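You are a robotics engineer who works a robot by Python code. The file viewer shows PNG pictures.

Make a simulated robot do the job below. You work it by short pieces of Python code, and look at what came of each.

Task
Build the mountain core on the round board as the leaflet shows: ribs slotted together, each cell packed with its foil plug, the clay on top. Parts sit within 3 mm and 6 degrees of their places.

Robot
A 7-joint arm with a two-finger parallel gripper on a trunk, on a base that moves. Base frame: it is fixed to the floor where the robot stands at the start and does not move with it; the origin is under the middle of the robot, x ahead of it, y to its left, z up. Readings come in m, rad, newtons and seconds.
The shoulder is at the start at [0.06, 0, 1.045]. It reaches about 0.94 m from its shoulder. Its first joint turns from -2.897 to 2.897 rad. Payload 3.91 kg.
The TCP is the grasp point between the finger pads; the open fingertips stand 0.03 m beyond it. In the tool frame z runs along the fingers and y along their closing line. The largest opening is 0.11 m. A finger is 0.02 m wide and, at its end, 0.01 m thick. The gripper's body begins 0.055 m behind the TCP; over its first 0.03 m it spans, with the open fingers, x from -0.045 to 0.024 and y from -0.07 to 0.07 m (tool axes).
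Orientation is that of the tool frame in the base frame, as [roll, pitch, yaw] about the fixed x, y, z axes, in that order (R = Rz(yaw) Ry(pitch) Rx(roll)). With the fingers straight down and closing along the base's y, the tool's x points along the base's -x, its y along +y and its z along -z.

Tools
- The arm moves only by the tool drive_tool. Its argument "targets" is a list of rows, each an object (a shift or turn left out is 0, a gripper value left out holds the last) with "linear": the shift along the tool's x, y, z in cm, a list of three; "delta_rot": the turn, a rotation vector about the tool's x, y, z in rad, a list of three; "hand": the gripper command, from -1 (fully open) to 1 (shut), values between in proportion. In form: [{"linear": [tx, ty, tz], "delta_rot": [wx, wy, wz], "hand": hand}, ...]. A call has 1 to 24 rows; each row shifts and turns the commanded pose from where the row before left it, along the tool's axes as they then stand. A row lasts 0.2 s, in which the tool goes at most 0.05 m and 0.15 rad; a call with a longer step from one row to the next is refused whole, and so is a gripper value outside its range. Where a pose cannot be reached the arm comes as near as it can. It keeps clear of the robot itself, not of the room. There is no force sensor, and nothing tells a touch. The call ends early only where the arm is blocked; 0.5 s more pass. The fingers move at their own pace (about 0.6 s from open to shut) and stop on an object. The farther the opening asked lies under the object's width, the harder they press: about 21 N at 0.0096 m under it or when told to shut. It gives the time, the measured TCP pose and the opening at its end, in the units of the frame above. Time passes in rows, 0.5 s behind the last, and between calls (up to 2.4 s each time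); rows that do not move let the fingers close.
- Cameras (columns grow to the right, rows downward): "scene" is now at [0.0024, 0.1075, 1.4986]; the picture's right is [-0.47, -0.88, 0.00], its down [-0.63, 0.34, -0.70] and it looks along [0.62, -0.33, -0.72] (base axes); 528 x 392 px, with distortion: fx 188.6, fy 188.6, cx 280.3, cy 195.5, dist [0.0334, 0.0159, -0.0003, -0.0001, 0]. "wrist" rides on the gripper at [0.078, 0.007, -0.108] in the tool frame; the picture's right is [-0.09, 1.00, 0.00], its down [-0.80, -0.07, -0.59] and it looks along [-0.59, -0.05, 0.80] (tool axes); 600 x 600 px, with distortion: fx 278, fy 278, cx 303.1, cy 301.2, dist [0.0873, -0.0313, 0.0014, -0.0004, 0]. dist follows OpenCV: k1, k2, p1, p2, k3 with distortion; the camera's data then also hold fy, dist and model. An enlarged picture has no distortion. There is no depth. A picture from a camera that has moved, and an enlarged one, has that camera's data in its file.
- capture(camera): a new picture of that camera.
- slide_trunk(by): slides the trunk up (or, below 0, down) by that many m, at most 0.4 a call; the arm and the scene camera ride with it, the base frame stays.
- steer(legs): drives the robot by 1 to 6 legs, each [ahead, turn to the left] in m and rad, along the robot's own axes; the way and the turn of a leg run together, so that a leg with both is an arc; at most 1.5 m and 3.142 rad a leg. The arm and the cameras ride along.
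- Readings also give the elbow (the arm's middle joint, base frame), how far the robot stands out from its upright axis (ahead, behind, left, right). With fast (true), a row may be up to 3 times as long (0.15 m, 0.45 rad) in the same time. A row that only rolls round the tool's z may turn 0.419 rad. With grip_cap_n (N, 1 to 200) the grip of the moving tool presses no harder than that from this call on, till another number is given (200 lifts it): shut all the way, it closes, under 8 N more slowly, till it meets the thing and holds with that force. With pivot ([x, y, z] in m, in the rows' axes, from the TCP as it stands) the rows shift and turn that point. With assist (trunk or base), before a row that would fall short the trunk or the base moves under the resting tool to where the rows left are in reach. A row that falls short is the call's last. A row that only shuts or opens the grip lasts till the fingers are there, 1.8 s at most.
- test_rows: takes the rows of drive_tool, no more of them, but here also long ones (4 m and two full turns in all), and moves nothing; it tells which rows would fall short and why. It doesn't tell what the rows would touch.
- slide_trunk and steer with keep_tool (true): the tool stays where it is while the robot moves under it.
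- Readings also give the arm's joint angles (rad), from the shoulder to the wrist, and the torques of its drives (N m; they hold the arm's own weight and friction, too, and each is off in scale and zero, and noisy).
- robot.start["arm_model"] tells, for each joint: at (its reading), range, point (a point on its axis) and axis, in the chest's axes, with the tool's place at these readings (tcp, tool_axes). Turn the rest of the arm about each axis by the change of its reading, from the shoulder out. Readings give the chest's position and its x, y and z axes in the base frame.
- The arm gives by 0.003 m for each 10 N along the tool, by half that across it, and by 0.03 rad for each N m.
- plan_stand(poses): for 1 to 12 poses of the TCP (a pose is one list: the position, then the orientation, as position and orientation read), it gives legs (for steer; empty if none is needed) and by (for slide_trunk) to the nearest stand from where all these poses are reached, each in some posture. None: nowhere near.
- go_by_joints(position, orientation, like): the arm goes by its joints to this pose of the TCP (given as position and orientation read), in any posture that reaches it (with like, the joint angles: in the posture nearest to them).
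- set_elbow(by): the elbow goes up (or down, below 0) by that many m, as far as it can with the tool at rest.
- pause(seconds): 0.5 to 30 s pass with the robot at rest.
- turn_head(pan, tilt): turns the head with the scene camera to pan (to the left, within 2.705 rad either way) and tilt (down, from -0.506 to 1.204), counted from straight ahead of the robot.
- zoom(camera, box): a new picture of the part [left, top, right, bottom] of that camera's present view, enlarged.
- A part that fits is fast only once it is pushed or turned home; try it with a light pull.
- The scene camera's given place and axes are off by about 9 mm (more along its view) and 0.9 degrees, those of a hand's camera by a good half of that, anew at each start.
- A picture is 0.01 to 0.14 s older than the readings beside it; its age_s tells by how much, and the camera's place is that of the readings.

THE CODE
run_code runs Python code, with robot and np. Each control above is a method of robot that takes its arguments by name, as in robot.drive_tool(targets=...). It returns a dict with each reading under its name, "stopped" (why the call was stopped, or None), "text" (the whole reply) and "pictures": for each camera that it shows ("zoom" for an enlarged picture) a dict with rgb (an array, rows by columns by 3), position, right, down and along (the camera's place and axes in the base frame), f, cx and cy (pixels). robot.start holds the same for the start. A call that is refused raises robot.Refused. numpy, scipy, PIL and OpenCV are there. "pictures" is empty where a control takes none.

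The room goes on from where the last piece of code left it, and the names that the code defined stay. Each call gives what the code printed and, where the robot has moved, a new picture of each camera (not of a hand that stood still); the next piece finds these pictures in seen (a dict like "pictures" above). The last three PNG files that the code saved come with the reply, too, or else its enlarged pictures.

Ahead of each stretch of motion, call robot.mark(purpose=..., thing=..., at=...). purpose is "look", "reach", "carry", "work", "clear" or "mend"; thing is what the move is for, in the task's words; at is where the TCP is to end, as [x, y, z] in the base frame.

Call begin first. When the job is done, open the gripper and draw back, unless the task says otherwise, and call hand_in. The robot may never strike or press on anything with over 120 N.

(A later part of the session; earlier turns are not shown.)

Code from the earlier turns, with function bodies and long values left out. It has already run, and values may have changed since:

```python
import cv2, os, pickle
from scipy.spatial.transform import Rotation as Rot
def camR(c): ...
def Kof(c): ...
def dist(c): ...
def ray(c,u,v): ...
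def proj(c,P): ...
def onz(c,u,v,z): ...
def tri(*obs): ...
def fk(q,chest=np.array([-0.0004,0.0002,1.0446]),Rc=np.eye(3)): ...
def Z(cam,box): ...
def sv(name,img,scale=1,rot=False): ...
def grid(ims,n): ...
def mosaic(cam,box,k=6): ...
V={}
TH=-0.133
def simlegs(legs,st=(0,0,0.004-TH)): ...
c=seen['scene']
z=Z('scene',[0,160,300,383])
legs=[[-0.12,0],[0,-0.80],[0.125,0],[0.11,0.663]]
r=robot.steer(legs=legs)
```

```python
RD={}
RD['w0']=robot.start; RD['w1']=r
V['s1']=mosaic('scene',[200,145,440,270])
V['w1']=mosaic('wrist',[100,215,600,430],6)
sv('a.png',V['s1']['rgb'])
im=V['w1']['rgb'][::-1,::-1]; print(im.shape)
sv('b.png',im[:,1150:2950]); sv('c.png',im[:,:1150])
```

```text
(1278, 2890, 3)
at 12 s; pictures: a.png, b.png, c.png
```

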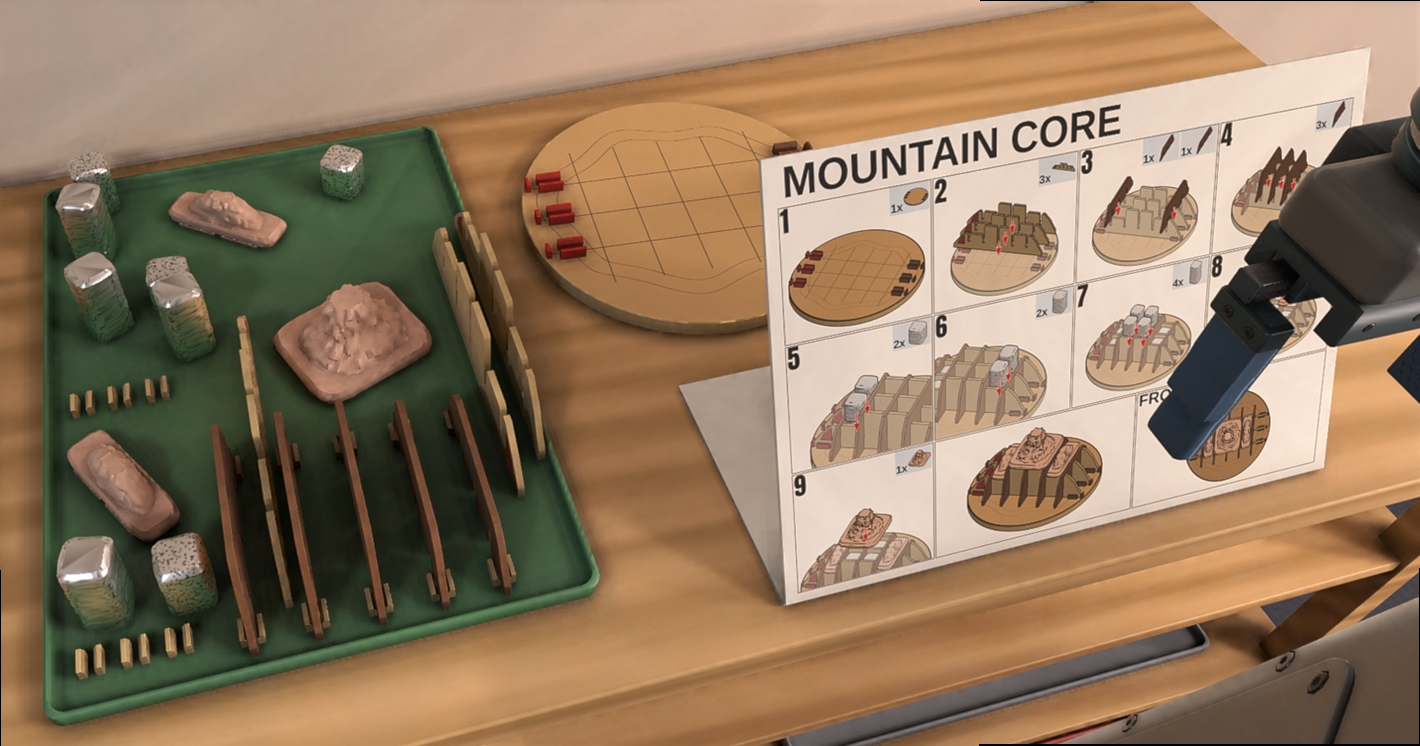

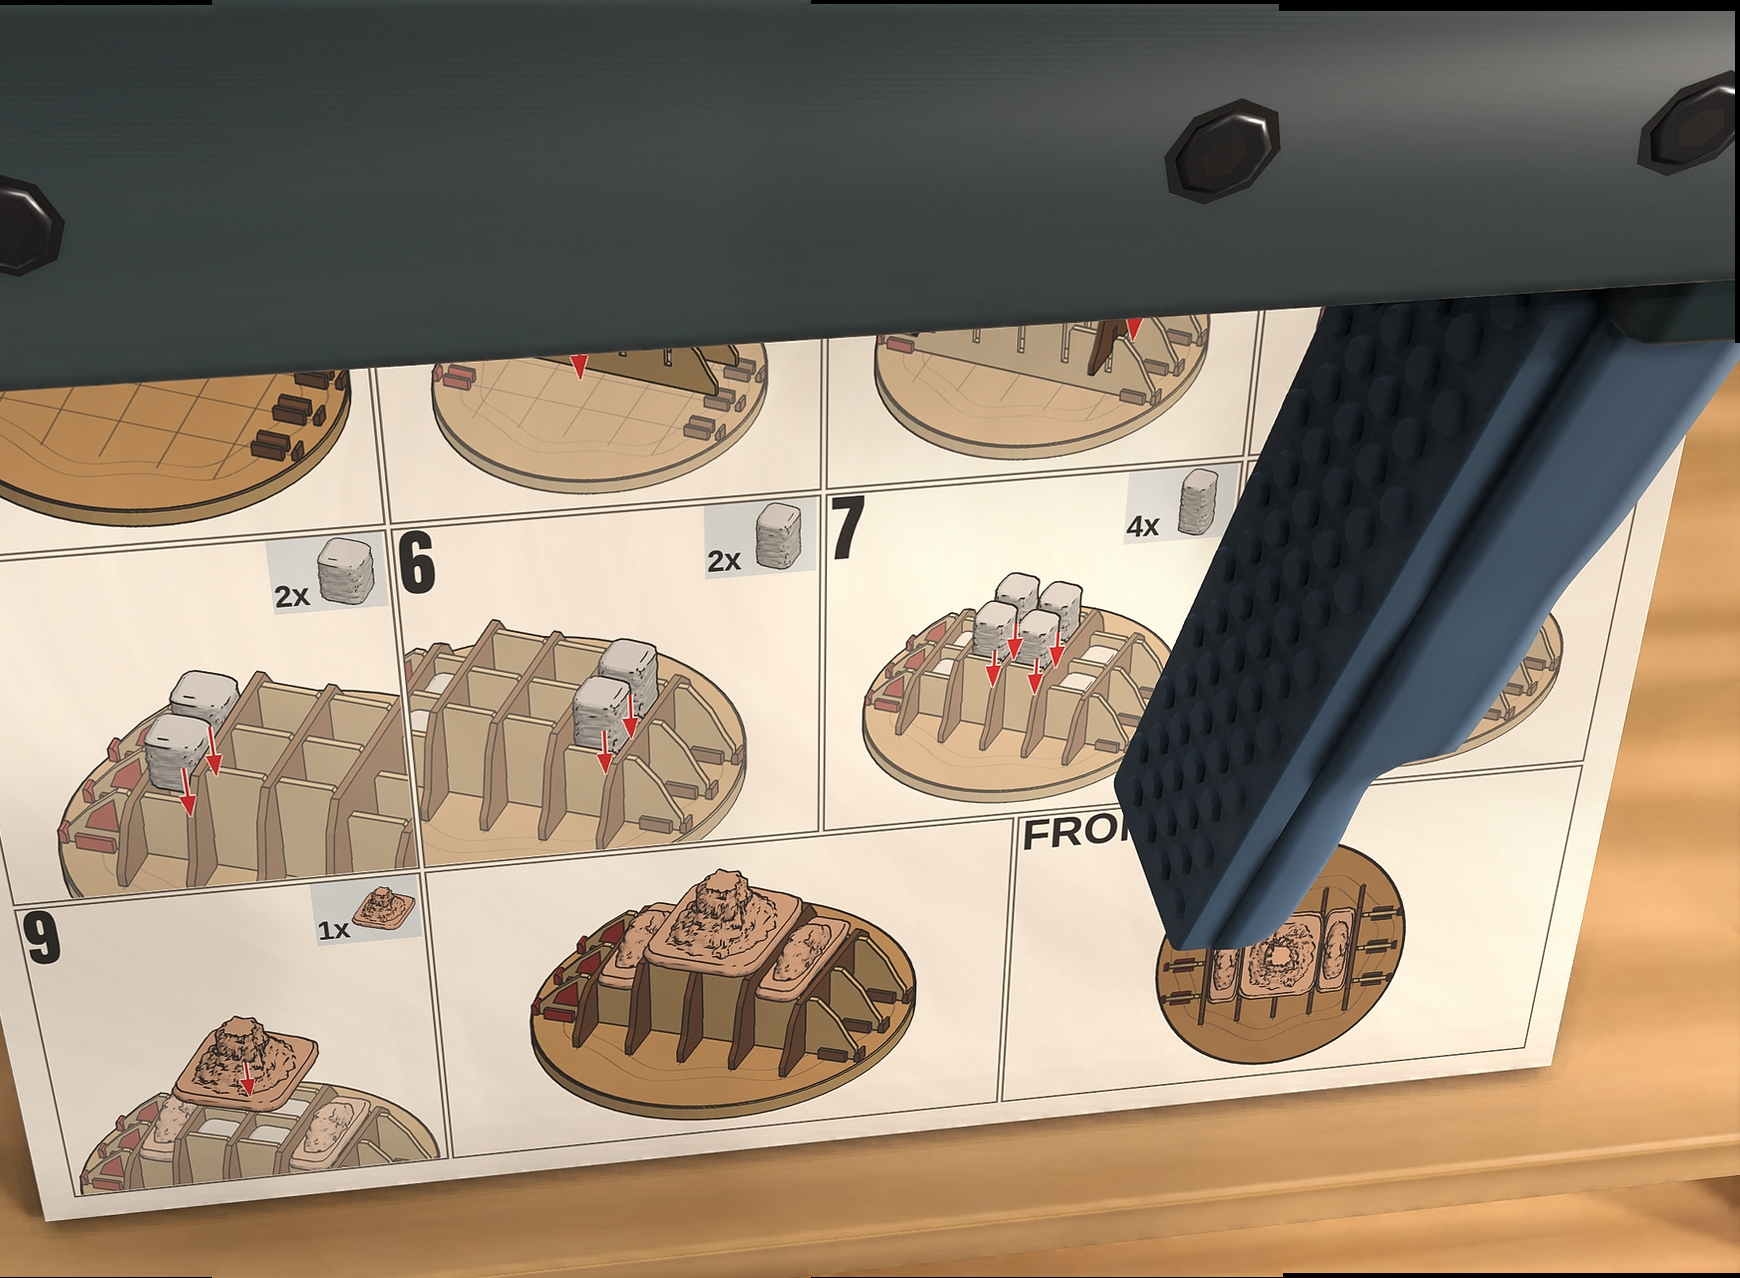

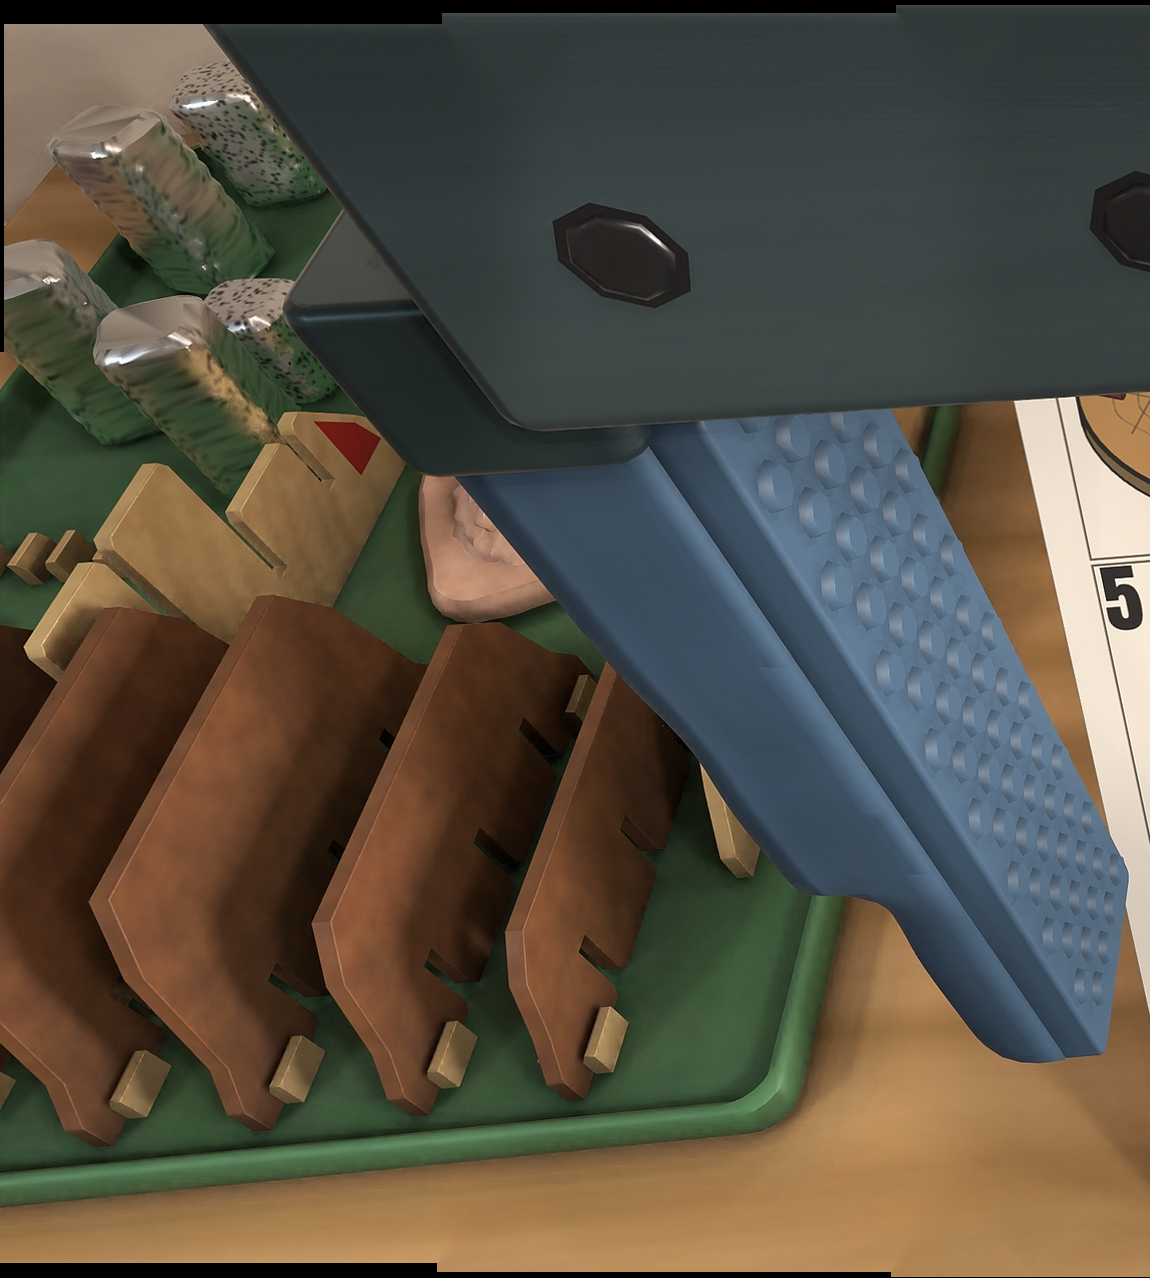

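```python
robot.mark(purpose='reach',thing='ribs on the tray and the round board',at=[0.22,-0.445,1.22])
r=robot.slide_trunk(by=0.09); print(r['text'])
RD['w2']=r
V['s2']=mosaic('scene',[200,155,430,280])
V['w2']=mosaic('wrist',[110,210,600,420],6)
im=V['w2']['rgb'][::-1,::-1]; print(im.shape)
sv('b.png',im[200:1000,1150:2750]); sv('c.png',im[:,:1150])
```

```text
clock: 13.7
position: [0.2199, -0.4442, 1.2188]
orientation: [-3.141, 0.001, 2.99]
width: 0.1099
joint angles: [0.173, -0.274, -0.773, 2.119, -0.201, 1.229, -0.857]
joint torques: [-0.28, -1.45, 2.26, -6.5, -0.03, 0.14, -0.01]
elbow: [0.0452, -0.1523, 1.5068]
trunk travel left (down, up): [-0.58, 0.03]
robot x, y, heading: [0.0655, -0.1403, -0.156]
stands out: [0.253, 0.256, 0.258, 0.346]
chest position: [0.0654, -0.141, 1.1347]
chest axes: [[0.9885, -0.1512, 0.0], [0.1512, 0.9885, -0.0001], [0.0, 0.0001, 1.0]]
head pan, tilt: [-0.25, 0.848]
(1250, 2835, 3)
at 14 s; pictures: scene, wrist, b.png, c.png
```

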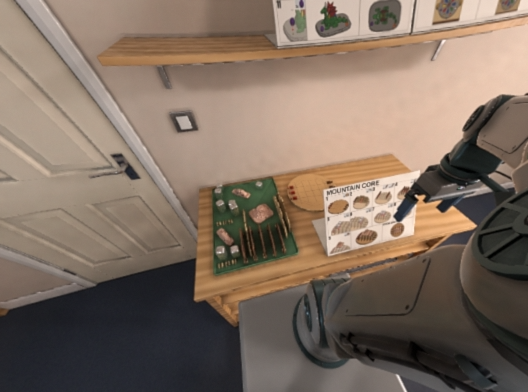

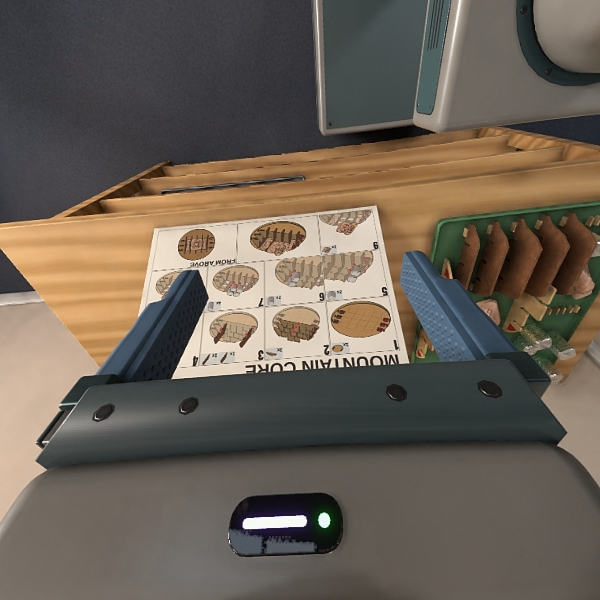

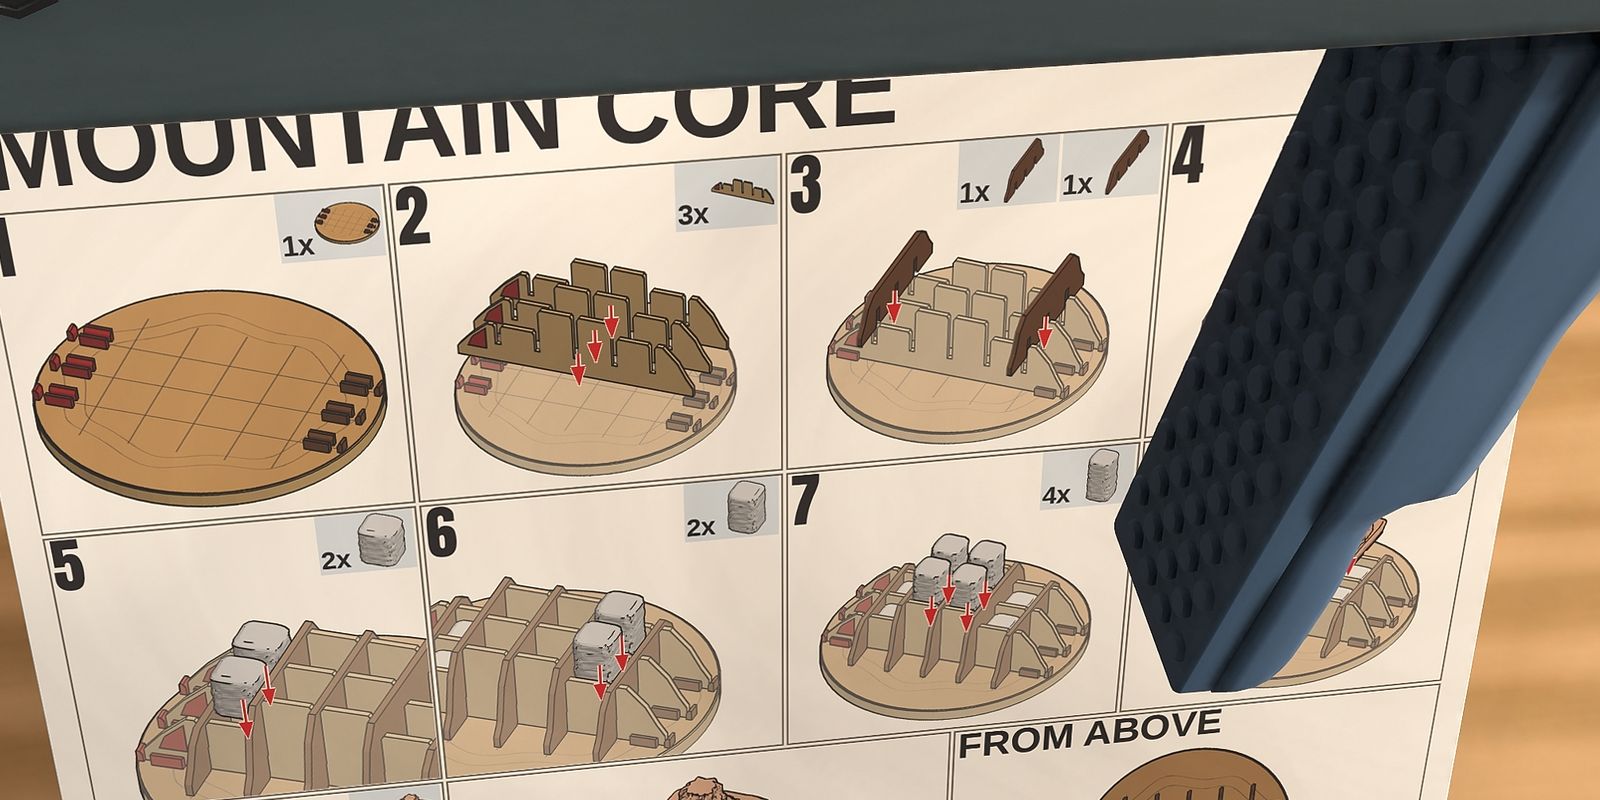

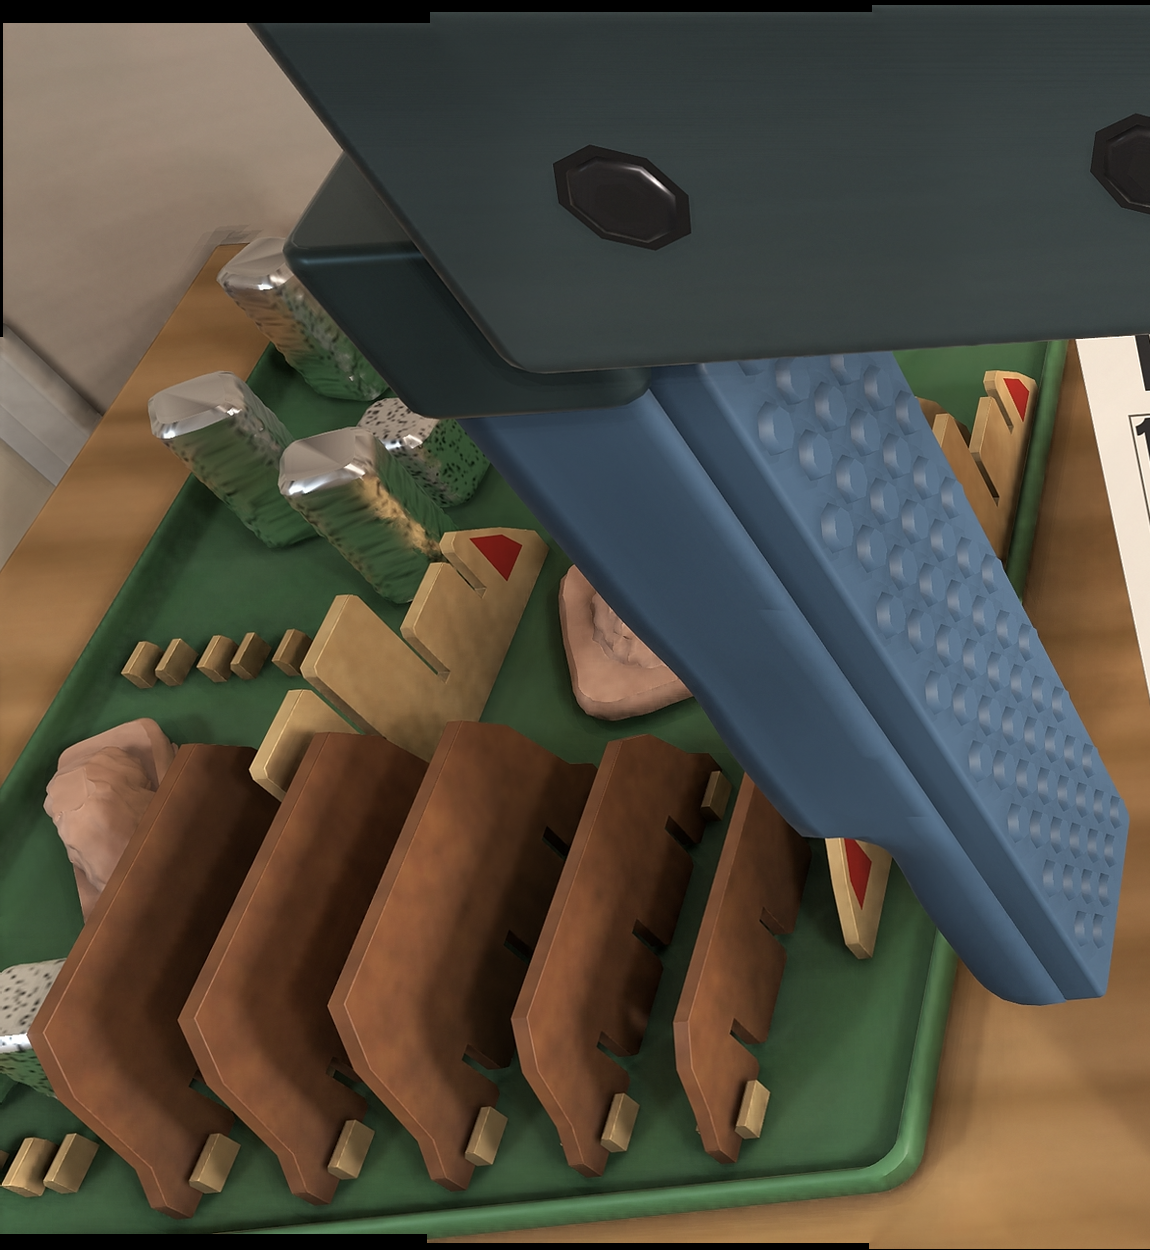

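```python
im=np.ascontiguousarray(V['w2']['rgb'][::-1,::-1][200:1000,1150:2750])
def rect(im,q,w,h):
    H=cv2.getPerspectiveTransform(np.float32(q),np.float32([[0,0],[w,0],[w,h],[0,h]]))
    return cv2.warpPerspective(im,H,(w,h),flags=cv2.INTER_CUBIC)
a=rect(im,[(389,184),(1168,125),(1141,438),(421,502)],1800,800)
im1=np.ascontiguousarray(V['w1']['rgb'][::-1,::-1][:,1150:2950])
b=rect(im1,[(-30,564),(823,496),(817,830),(14,905)],1800,800)
sv('a.png',np.vstack([a,b]))
```

```text
at 14 s; pictures: a.png
```

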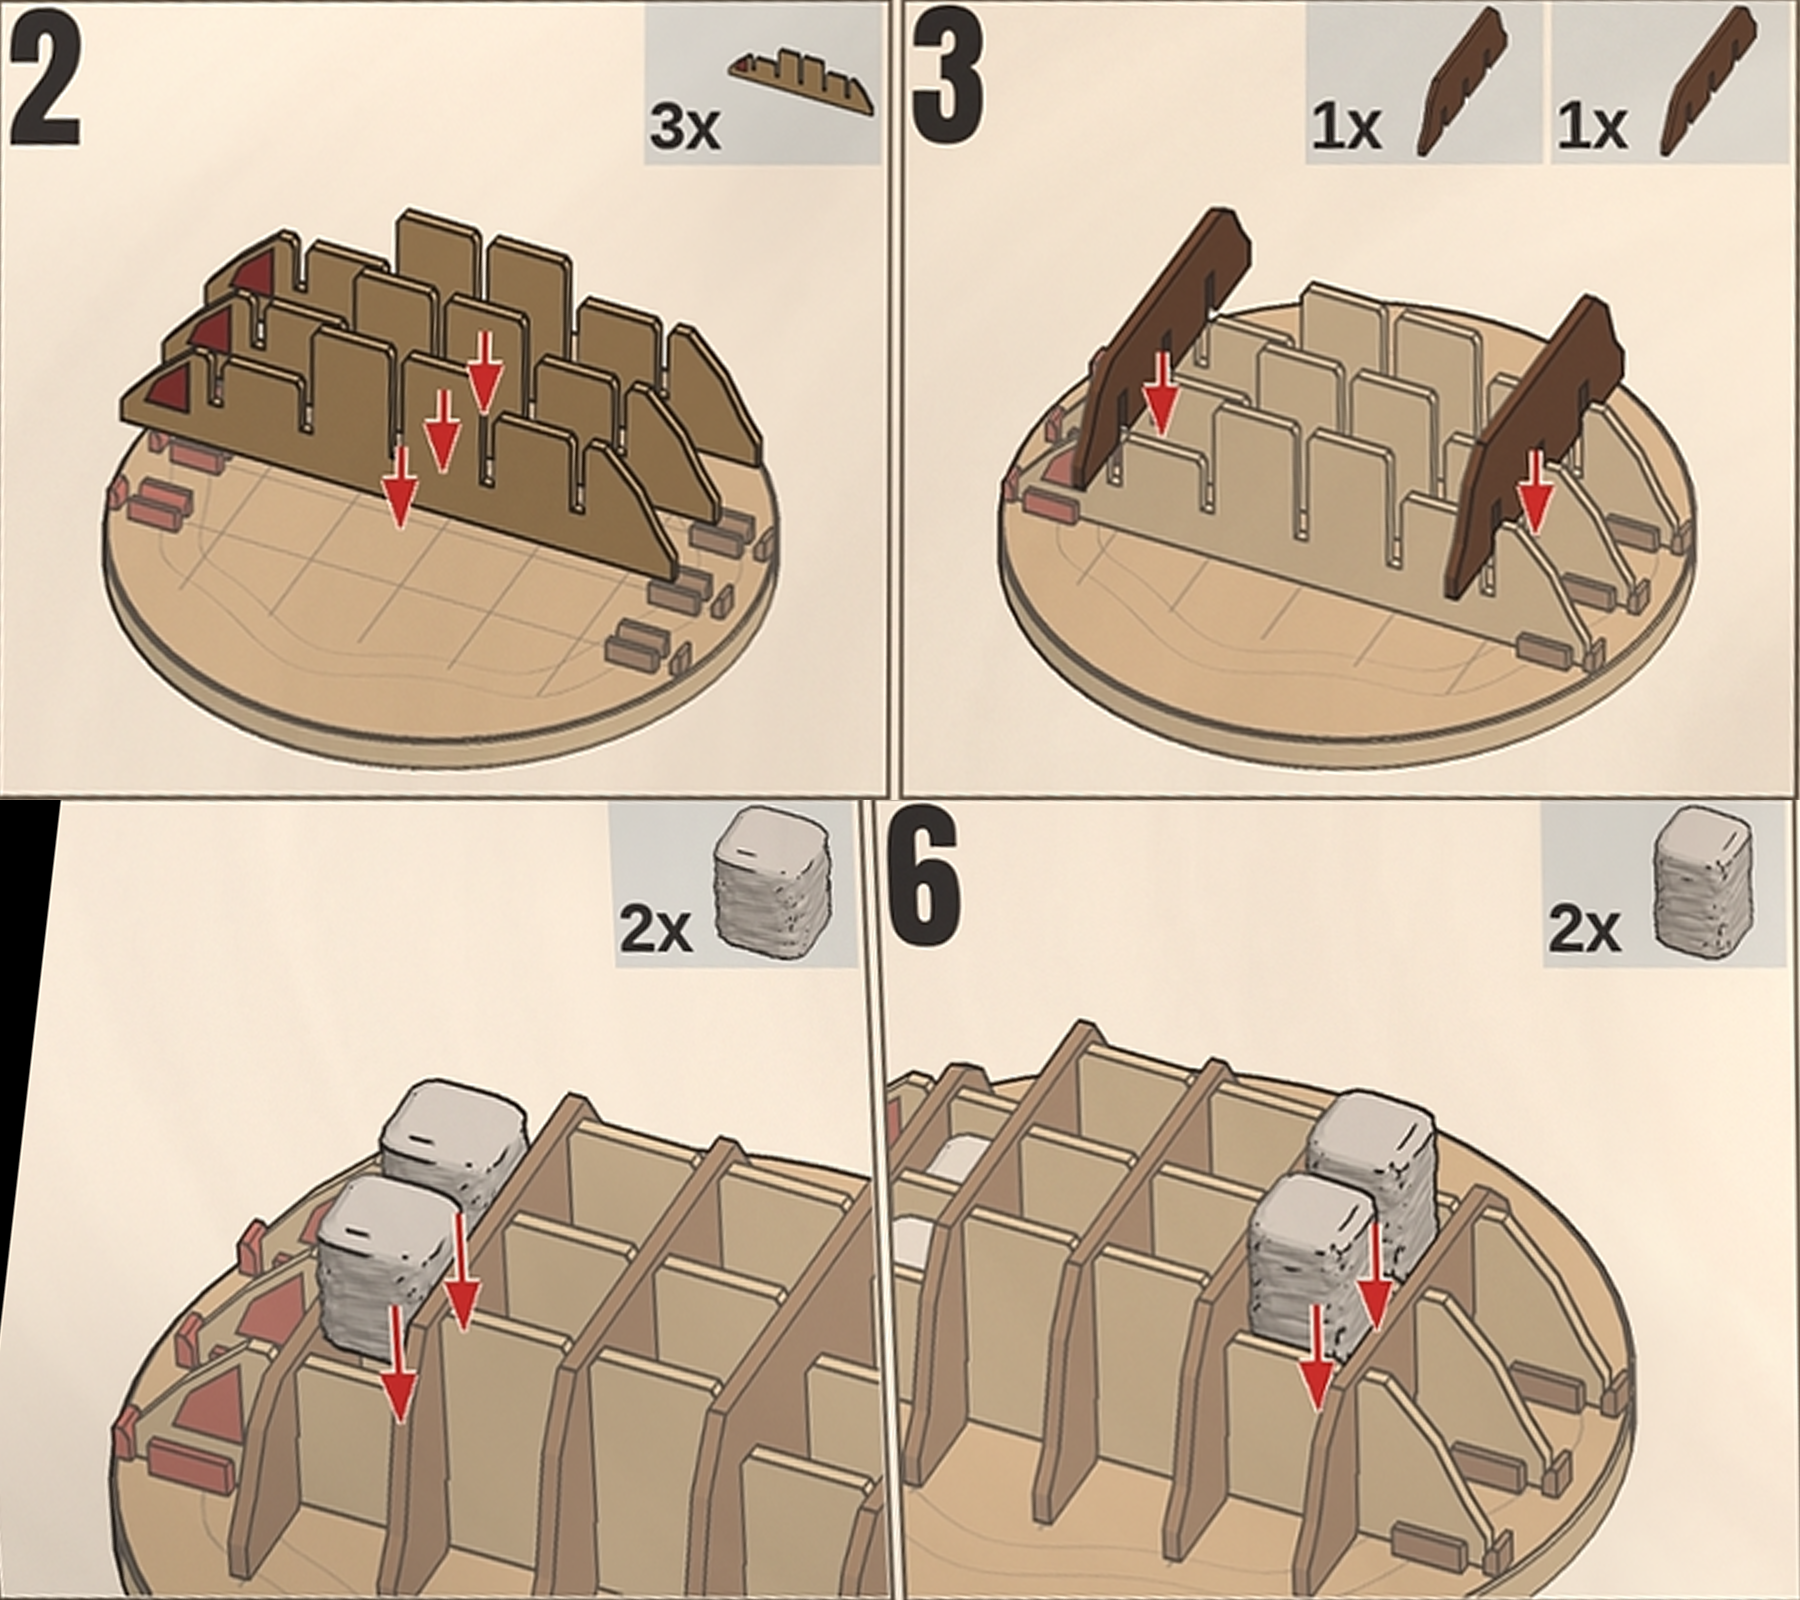

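```python
def Rof(o): return Rot.from_euler('xyz',o).as_matrix()
for k in ('w0','w1','w2'):
    r=RD[k];c=V[k];R=Rof(r['orientation']);p=np.array(r['position'])
    print(k,r['position'],r['orientation'],R.T@(c['position']-p),Rot.from_matrix(R.T@camR(c)).as_rotvec())
    pf,Rf,_=fk(r['joint angles'],np.array(r['chest position']),np.array(r['chest axes']).T)
    print('   fk',pf-p, Rf.T@(c['position']-pf))
print(RD['w2']['joint angles'],RD['w2']['width'])
im=V['w2']['rgb']
sv('a.png',np.hstack([im[150:950,350:900],im[150:950,1650:2300]]),1.5)
print(V['w2']['cx'],V['w2']['cy'])
```

```text
w0 [0.1977, -0.2754, 1.1305] [3.141, 0.0, 3.141] [ 0.0774  0.0062 -0.1091] [-0.4802 -0.5267  1.5961]
   fk [ 0.0001 -0.0008  0.0002] [ 0.0776  0.007  -0.1088]
w1 [0.22, -0.4446, 1.1307] [-3.141, 0.001, 2.99] [ 0.0778  0.0065 -0.1078] [-0.4801 -0.5243  1.5985]
   fk [-0.0008 -0.0002  0.0015] [ 0.077   0.0069 -0.1063]
w2 [0.2199, -0.4442, 1.2188] [-3.141, 0.001, 2.99] [ 0.078   0.0056 -0.1098] [-0.4844 -0.5243  1.5972]
   fk [-0.0008  0.0003  0.0013] [ 0.0773  0.0056 -0.1084]
[0.173, -0.274, -0.773, 2.119, -0.201, 1.229, -0.857] 0.1099
1131.7408130658619 544.1992108095181
at 14 s; pictures: a.png
```

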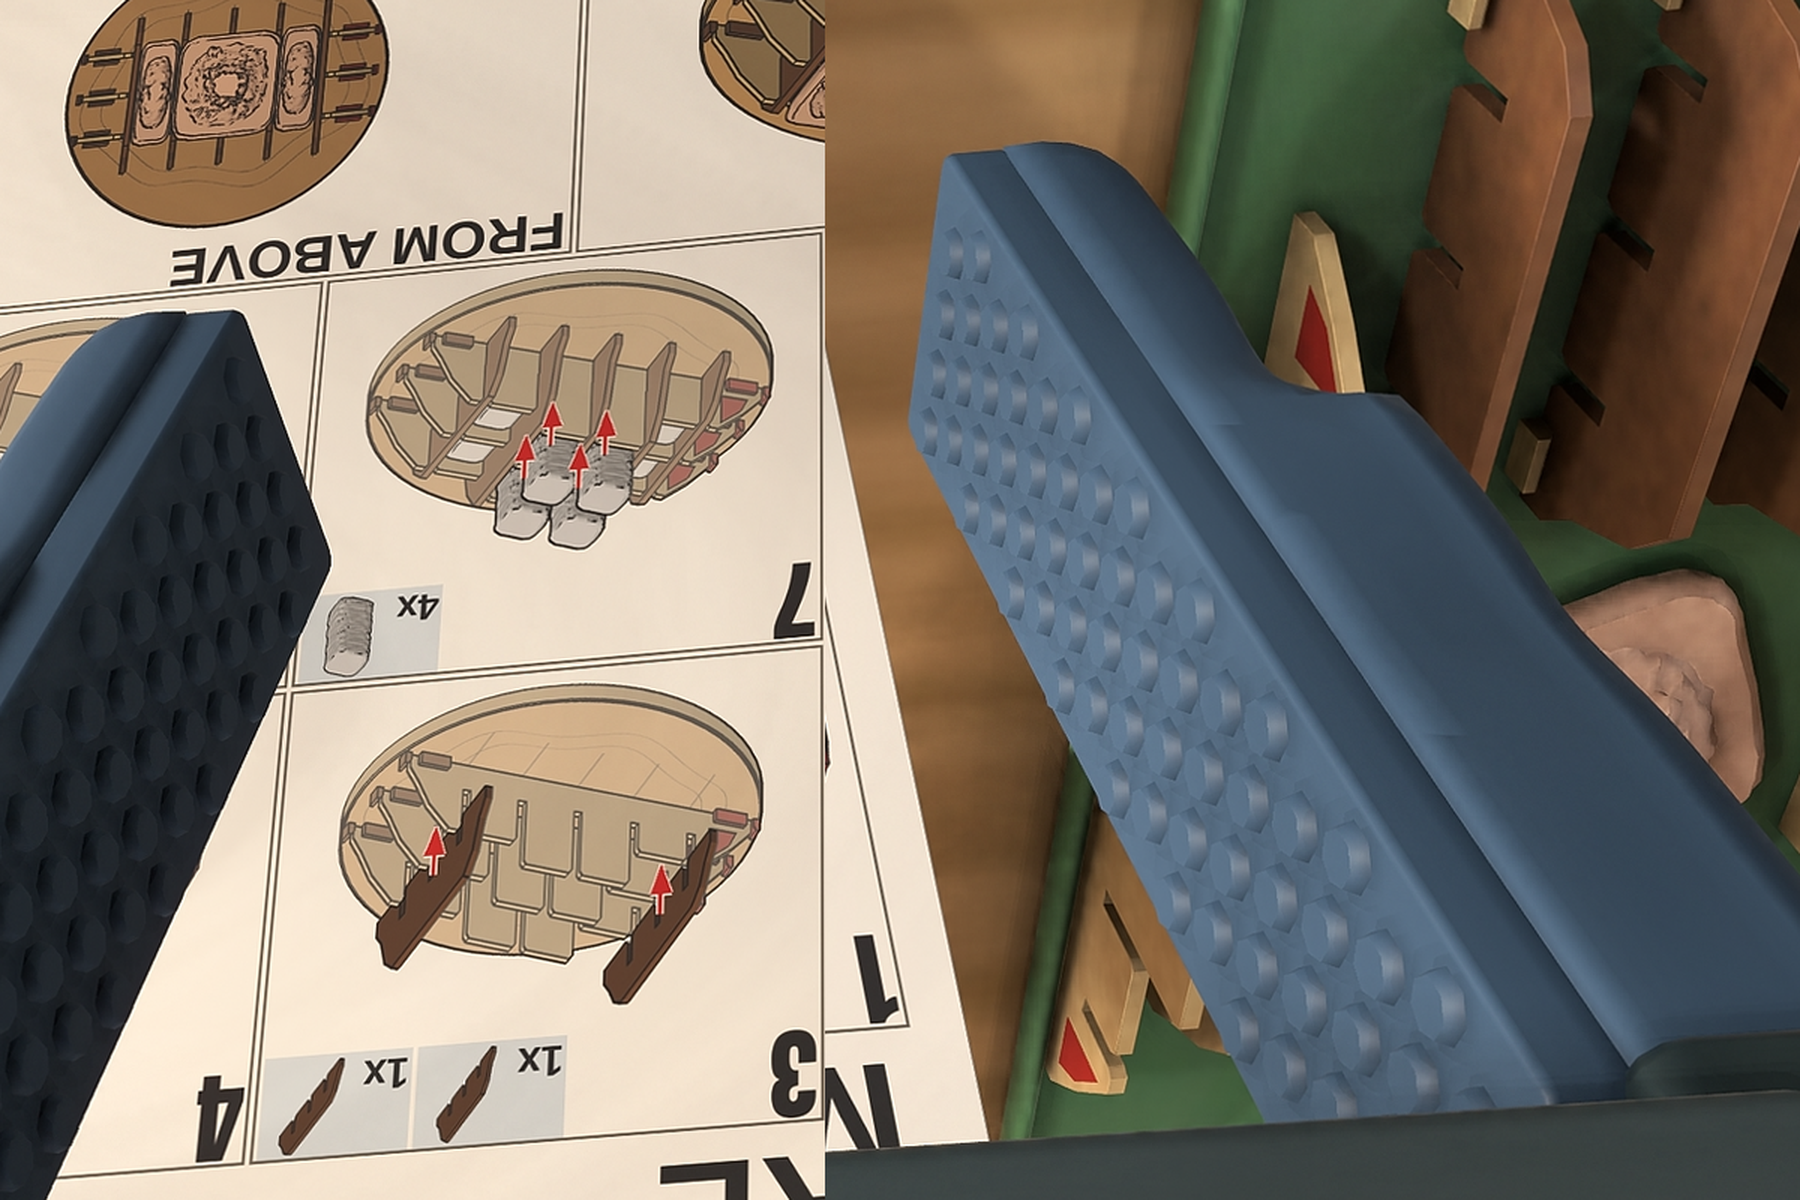

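```python
from scipy.optimize import least_squares
def T4(R,p):
    T=np.eye(4);T[:3,:3]=R;T[:3,3]=p;return T
def inv(T): return T4(T[:3,:3].T,-T[:3,:3].T@T[:3,3])
def ex(x): return T4(Rot.from_rotvec(x[3:6]).as_matrix(),x[:3])
def lg(T): return np.r_[T[:3,3],Rot.from_matrix(T[:3,:3]).as_rotvec()]
def app(T,P): return np.asarray(P)@T[:3,:3].T+T[:3,3]
def camT(c): return T4(camR(c),c['position'])
def toolT(r): return T4(Rof(r['orientation']),r['position'])
def pj(c,Q): 
    Q=np.atleast_2d(Q); return np.c_[c['f']*Q[:,0]/Q[:,2]+c['cx'],c['f']*Q[:,1]/Q[:,2]+c['cy']]
Xn=T4(Rot.from_rotvec([-0.4816,-0.5251,1.5973]).as_matrix(),[0.0778,0.0066,-0.1084])
c=V['w2']
L=lambda X,Y:(350+X/1.5,150+Y/1.5); Rr=lambda X,Y:(1650+(X-825)/1.5,150+Y/1.5)
fp=np.array([[0.01,-0.055,0.03],[-0.01,-0.055,0.03],[0.01,0.055,0.03],[-0.01,0.055,0.03]])
fu=np.array([L(238,310),L(333,563),Rr(944,154),Rr(907,421)])
print(pj(c,app(inv(Xn),fp))-fu)
lines=[((0.01,-0.055),L(0,722)),((-0.01,-0.055),L(48,1198)),((0.01,0.055),Rr(1545,1095)),((-0.01,0.055),Rr(1268,1122))]
def fres(X):
    e=list((pj(c,app(inv(X),fp))-fu).ravel())
    for (x,y),uv in lines:
        a,b=pj(c,app(inv(X),[[x,y,0.03],[x,y,-0.03]])); d=(b-a)/np.linalg.norm(b-a)
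        e.append(d[0]*(uv[1]-a[1])-d[1]*(uv[0]-a[0]))
    return np.array(e)
s=least_squares(lambda x:np.r_[fres(Xn@ex(x))/2.5,x[:3]/0.004,x[3:]/0.007],np.zeros(6))
print(s.x,fres(Xn@ex(s.x)),lg(Xn@ex(s.x)))
sift=cv2.SIFT_create(nfeatures=12000,contrastThreshold=0.015)
def feats(c):
    g=cv2.cvtColor(c['rgb'],cv2.COLOR_RGB2GRAY)
    m=cv2.erode((g>0).astype(np.uint8),np.ones((15,15),np.uint8))
    k,d=sift.detectAndCompute(g,m); c['kp']=np.array([q.pt for q in k])-0.25; c['de']=d
for k in V: feats(V[k]); print(k,len(V[k]['kp']))
```

```text
[[ 24.7746 -65.4554]
 [ 21.5914 -55.5485]
 [  8.1988 -58.78  ]
 [  6.5529 -44.7177]]
[ 0.0016 -0.0063  0.002  -0.0053 -0.0015  0.0077] [ 0.5172 -3.715   1.539   3.1835 -0.2731 -5.6633 -0.4701  6.398  -2.7265  3.2188  3.0403 -5.2068] [ 0.0815  0.0085 -0.103  -0.487  -0.5293  1.6041]
s0 3460
w0 2438
s1 4096
w1 5030
s2 3737
w2 4861
at 14 s; pictures: none, as the robot has not moved
```

```python
from scipy.sparse import lil_matrix
Xf=Xn@ex(s.x)
def rays(c,T,uv):
    uv=np.atleast_2d(uv); d=np.c_[(uv[:,0]-c['cx'])/c['f'],(uv[:,1]-c['cy'])/c['f'],np.ones(len(uv))]@T[:3,:3].T
    return d/np.linalg.norm(d,axis=1)[:,None]
def meanT(Ts,w=None):
    w=np.ones(len(Ts)) if w is None else np.array(w,float)
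    return T4(Rot.from_matrix([T[:3,:3] for T in Ts]).mean(w).as_matrix(),np.average([T[:3,3] for T in Ts],0,w))
def toolest(k):
    return meanT([toolT(RD[k]),camT(V[k])@inv(Xn)],[2,1])
for k in V:
    c=V[k]
    if k[0]=='w': c['tool0']=toolest(k); c['T']=c['tool0']@Xf
    else: c['T']=camT(c)
def tri2(Ta,da,Tb,db):
    w=Ta[:3,3]-Tb[:3,3]; b=(da*db).sum(1); d=da@w; e=db@w; den=1-b*b+1e-12
    s=(b*e-d)/den;t=(e-b*d)/den
    A=Ta[:3,3]+da*s[:,None];B=Tb[:3,3]+db*t[:,None]
    return (A+B)/2,np.linalg.norm(A-B,axis=1),s,t
def match(a,b,gap=0.015,ratio=0.75,thr=1.5):
    A,B=V[a],V[b]
    ms=cv2.BFMatcher().knnMatch(A['de'],B['de'],k=2)
    ij=np.array([(m.queryIdx,m.trainIdx) for m,n in ms if m.distance<ratio*n.distance])
    if len(ij)<8: return np.zeros((0,2),int)
    P,g,s,t=tri2(A['T'],rays(A,A['T'],A['kp'][ij[:,0]]),B['T'],rays(B,B['T'],B['kp'][ij[:,1]]))
    ok=(g<gap)&(s>0.1)&(t>0.1)&(P[:,2]>0.77)&(P[:,2]<1.1)&(P[:,0]>0.25)&(P[:,0]<1.0)
    ij=ij[ok]
    if len(ij)<12: return np.zeros((0,2),int)
    pa=(A['kp'][ij[:,0]]-[A['cx'],A['cy']])/A['f'];pb=(B['kp'][ij[:,1]]-[B['cx'],B['cy']])/B['f']
    E,m=cv2.findEssentialMat(pa,pb,np.eye(3),cv2.RANSAC,0.999,thr/1200)
    return ij[m.ravel()>0] if m is not None else np.zeros((0,2),int)
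M={}
ks=list(V)
for i,a in enumerate(ks):
    for b in ks[i+1:]:
        M[a,b]=match(a,b); print(a,b,len(M[a,b]))
def BA(keys,M,usef=True,maxper=150,extra=[]):
    global Xf
    rng=np.random.default_rng(0)
    prs=[]
    for (a,b),ij in M.items():
        if a in keys and b in keys and len(ij):
            if len(ij)>maxper: ij=ij[rng.choice(len(ij),maxper,replace=False)]
            prs.append((a,b,V[a]['kp'][ij[:,0]],V[b]['kp'][ij[:,1]],1.0))
    prs+=extra
    def poses(x):
        X=Xn@ex(x[:6]);Sx=ex(x[6:12]);T={}
        for i,k in enumerate(keys):
            d=ex(x[12+6*i:18+6*i])
            T[k]=V[k]['tool0']@d@X if k[0]=='w' else camT(V[k])@Sx@d
        return X,T
    def res(x,parts=False):
        X,T=poses(x);e=[]
        for a,b,ua,ub,w in prs:
            da=rays(V[a],T[a],ua);db=rays(V[b],T[b],ub);t=T[b][:3,3]-T[a][:3,3];t/=np.linalg.norm(t)
            na=np.cross(t,da);nb=np.cross(t,db)
            q=(na*db).sum(1)/np.sqrt((nb**2).sum(1)/V[a]['f']**2+(na**2).sum(1)/V[b]['f']**2)/0.8
            e.append(w*np.sign(q)*np.sqrt(np.log1p(q*q)))
        if parts: return e
        e+=[x[:3]/0.004,x[3:6]/0.007,x[6:9]/0.007,x[9:12]/0.011]
        for i,k in enumerate(keys):
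            d=x[12+6*i:18+6*i]
            e+=[d[:3]/0.0005,d[3:]/0.001] if k[0]=='w' else [d[:3]/0.001,d[3:]/0.002]
        if usef: e.append(fres2(X)/4)
        return np.concatenate(e)
    x0=np.zeros(12+6*len(keys));x0[:6]=lg(inv(Xn)@Xf)
    if 'xprev' in BA.__dict__:
        x0[:12]=BA.xprev[:12]
        for i,k in enumerate(keys):
            if k in BA.kprev: j=BA.kprev.index(k); x0[12+6*i:18+6*i]=BA.xprev[12+6*j:18+6*j]
    s=least_squares(res,x0,x_scale=0.001)
    BA.xprev=s.x;BA.kprev=list(keys)
    X,T=poses(s.x)
    print('X',lg(X),'d',s.x[:6],'S',s.x[6:12]); print('sd',np.sqrt(np.diag(np.linalg.inv(s.jac.T@s.jac)))[:12])
    for i,k in enumerate(keys): print(k,s.x[12+6*i:18+6*i]); V[k]['T']=T[k]
    print([(p[0]+p[1],len(q),round(float(np.median(abs(q))),2)) for p,q in zip(prs,res(s.x,True))], fres2(X))
    Xf=X
def fres2(X):
    global c
    c0=c; c=V['w2']; e=fres(X); c=c0; return e
BA(ks,M)
```

```text
s0 w0 115
s0 s1 593
s0 w1 88
s0 s2 543
s0 w2 120
w0 s1 214
w0 w1 325
w0 s2 220
w0 w2 351
s1 w1 231
s1 s2 1198
s1 w2 345
w1 s2 237
w1 w2 1049
s2 w2 340
X [ 0.0811  0.0082 -0.1037 -0.4838 -0.524   1.6032] d [ 0.0013 -0.0055  0.0017 -0.0001  0.0001  0.0062] S [ 0.0004  0.0068 -0.0048  0.0134 -0.0102 -0.001 ]
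sd [0.0005 0.0005 0.0004 0.0033 0.0029 0.0019 0.002  0.0017 0.0018 0.0034 0.0033 0.0023]
s0 [-0.0001  0.0001 -0.0003  0.     -0.0002 -0.0001]
w0 [-0.0003 -0.0003  0.0002 -0.     -0.0006 -0.0005]
s1 [ 0.0001  0.0001 -0.      0.     -0.0001  0.    ]
w1 [ 0.0004  0.      0.0002 -0.0003  0.0003  0.0001]
s2 [ 0.     -0.      0.0002  0.0004 -0.      0.0001]
w2 [-0.0001  0.0002 -0.0004  0.0003  0.0005  0.0003]
[('s0w0', 115, 0.21), ('s0s1', 150, 0.13), ('s0w1', 88, 0.2), ('s0s2', 150, 0.13), ('s0w2', 120, 0.23), ('w0s1', 150, 0.12), ('w0w1', 150, 0.14), ('w0s2', 150, 0.1), ('w0w2', 150, 0.11), ('s1w1', 150, 0.19), ('s1s2', 150, 0.11), ('s1w2', 150, 0.22), ('w1s2', 150, 0.18), ('w1w2', 150, 0.1), ('s2w2', 150, 0.2)] [ 2.0054 -4.2689  2.0996  3.021  -1.7519 -4.1061 -1.9138  7.8645 -3.0941  2.1509  4.9803 -5.102 ]
at 14 s; pictures: none, as the robot has not moved
```

```python
def P2(k,P):
    c=V[k]; return pj(c,app(inv(c['T']),np.atleast_2d(P)))
def cloud(a,b):
    ij=M[a,b];A,B=V[a],V[b]
    P,g,s,t=tri2(A['T'],rays(A,A['T'],A['kp'][ij[:,0]]),B['T'],rays(B,B['T'],B['kp'][ij[:,1]]))
    return P[g<0.0005]
def TR(*obs):
    A=np.zeros((3,3));b=np.zeros(3);rs=[]
    for k,u,v in obs:
        o=V[k]['T'][:3,3];d=rays(V[k],V[k]['T'],[u,v])[0];rs.append((o,d))
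        Mx=np.eye(3)-np.outer(d,d);A+=Mx;b+=Mx@o
    P=np.linalg.solve(A,b)
    return P,[round(float(np.linalg.norm(np.cross(P-o,d)))*1000,1) for o,d in rs]
def OZ(k,u,v,z):
    o=V[k]['T'][:3,3];d=rays(V[k],V[k]['T'],[u,v])[0];return o+d*(z-o[2])/d[2]
def ortho(k,O,ax,ay,w,h,res=0.0003):
    # picture: right = ax, up = ay, centred on O
    X,Y=np.meshgrid((np.arange(w)-w/2)*res,-(np.arange(h)-h/2)*res)
    P=np.array(O)+X[...,None]*np.array(ax)+Y[...,None]*np.array(ay)
    uv=P2(k,P.reshape(-1,3)).reshape(h,w,2).astype(np.float32)
    src=V[k]['rgb']
    sc=np.linalg.norm(uv[h//2,w//2+1]-uv[h//2,w//2])
    if sc>1.5: src=cv2.GaussianBlur(src,(0,0),0.35*sc)
    return cv2.remap(src,uv[...,0],uv[...,1],cv2.INTER_CUBIC)
for pr in [('s0','s1'),('s0','s2')]:
    P=cloud(*pr)
    b=P[(np.hypot(P[:,0]-0.68,P[:,1]+0.45)<0.13)&(P[:,2]<0.86)]; print(len(b),np.round(np.sort(b[:,2]),4))
P=np.vstack([cloud('w0','w1'),cloud('w1','w2'),cloud('w0','w2'),cloud('s1','w2'),cloud('s0','s1')])
print(np.histogram(P[:,2],np.arange(0.79,0.84,0.002)))
Lf=P[(P[:,1]<-0.36)&(P[:,0]<0.5)&(P[:,2]>0.83)]
A=np.c_[Lf[:,1:],np.ones(len(Lf))];co=np.linalg.lstsq(A,Lf[:,0],rcond=None)[0]
for _ in range(3):
    ok=abs(A@co-Lf[:,0])<0.003;co=np.linalg.lstsq(A[ok],Lf[ok,0],rcond=None)[0]
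print('leaflet x=',co,ok.sum())
print('leaf TL',TR(('s0',779,138),('s1',760,158)),'BL',TR(('s0',823,541),('s1',785,605)))
```

```text
7 [0.7878 0.8085 0.8121 0.8161 0.8168 0.8176 0.8183]
3 [0.8084 0.8101 0.8107]
(array([ 1,  1,  1,  2,  4,  8,  7,  5, 13, 38, 27, 18, 17, 26, 40, 38, 34, 38, 62, 31, 60, 66, 50, 64]), array([0.79 , 0.792, 0.794, 0.796, 0.798, 0.8  , 0.802, 0.804, 0.806, 0.808, 0.81 , 0.812, 0.814, 0.816, 0.818, 0.82 , 0.822, 0.824, 0.826, 0.828, 0.83 ,
       0.832, 0.834, 0.836, 0.838]))
leaflet x= [ 0.1383  0.5884 -0.0906] 1777
leaf TL (array([ 0.4871, -0.3528,  1.0614]), [0.3, 0.3]) BL (array([ 0.3386, -0.3342,  0.7939]), [0.1, 0.1])
at 14 s; pictures: none, as the robot has not moved
```

```python
def crop(k,box,s=1,pts=None,segs=None,step=None,gain=1.0):
    x0,y0,x1,y1=box;c=V[k] if isinstance(k,str) else k
    Mx=np.array([[s,0,-x0*s],[0,s,-y0*s]],float)
    src=c['rgb'] if s>=0.7 else cv2.GaussianBlur(c['rgb'],(0,0),0.35/s)
    im=cv2.warpAffine(src,Mx,(int((x1-x0)*s),int((y1-y0)*s)),flags=cv2.INTER_CUBIC)
    if gain!=1: im=(255*(im/255.)**(1/gain)).astype(np.uint8)
    f=lambda p:(int(round((p[0]-x0)*s*16)),int(round((p[1]-y0)*s*16)))
    if segs is not None:
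        for sg in segs:
            a,b=P2(k,sg[:2]) if len(sg[0])==3 else sg[:2]
            if max(abs(np.r_[a,b]))<2e4: cv2.line(im,f(a),f(b),sg[2] if len(sg)>2 else (0,255,255),1,cv2.LINE_AA,4)
    if pts is not None and len(pts):
        for p in (P2(k,pts) if len(pts[0])==3 else pts):
            if max(abs(np.array(p)))<2e4: cv2.circle(im,f(p),32,(255,0,255),-1,cv2.LINE_AA,4)
    return im
def hs(ims):
    H=max(i.shape[0] for i in ims); return np.hstack([np.pad(i,((0,H-i.shape[0]),(0,0),(0,0))) for i in ims])
def vs(ims):
    W=max(i.shape[1] for i in ims); return np.vstack([np.pad(i,((0,0),(0,W-i.shape[1]),(0,0))) for i in ims])
sv('a.png',hs([crop('s0',[450,200,650,500],3),crop('s1',[400,200,600,500],3)]))
ax=np.array([np.sin(TH),-np.cos(TH),0]);ay=np.array([np.cos(TH),np.sin(TH),0])
sv('b.png',hs([ortho(k,[0.70,-0.47,0.806],ax,ay,600,600,0.0005) for k in ('s0','s1','s2')]))
```

```text
at 14 s; pictures: a.png, b.png
```

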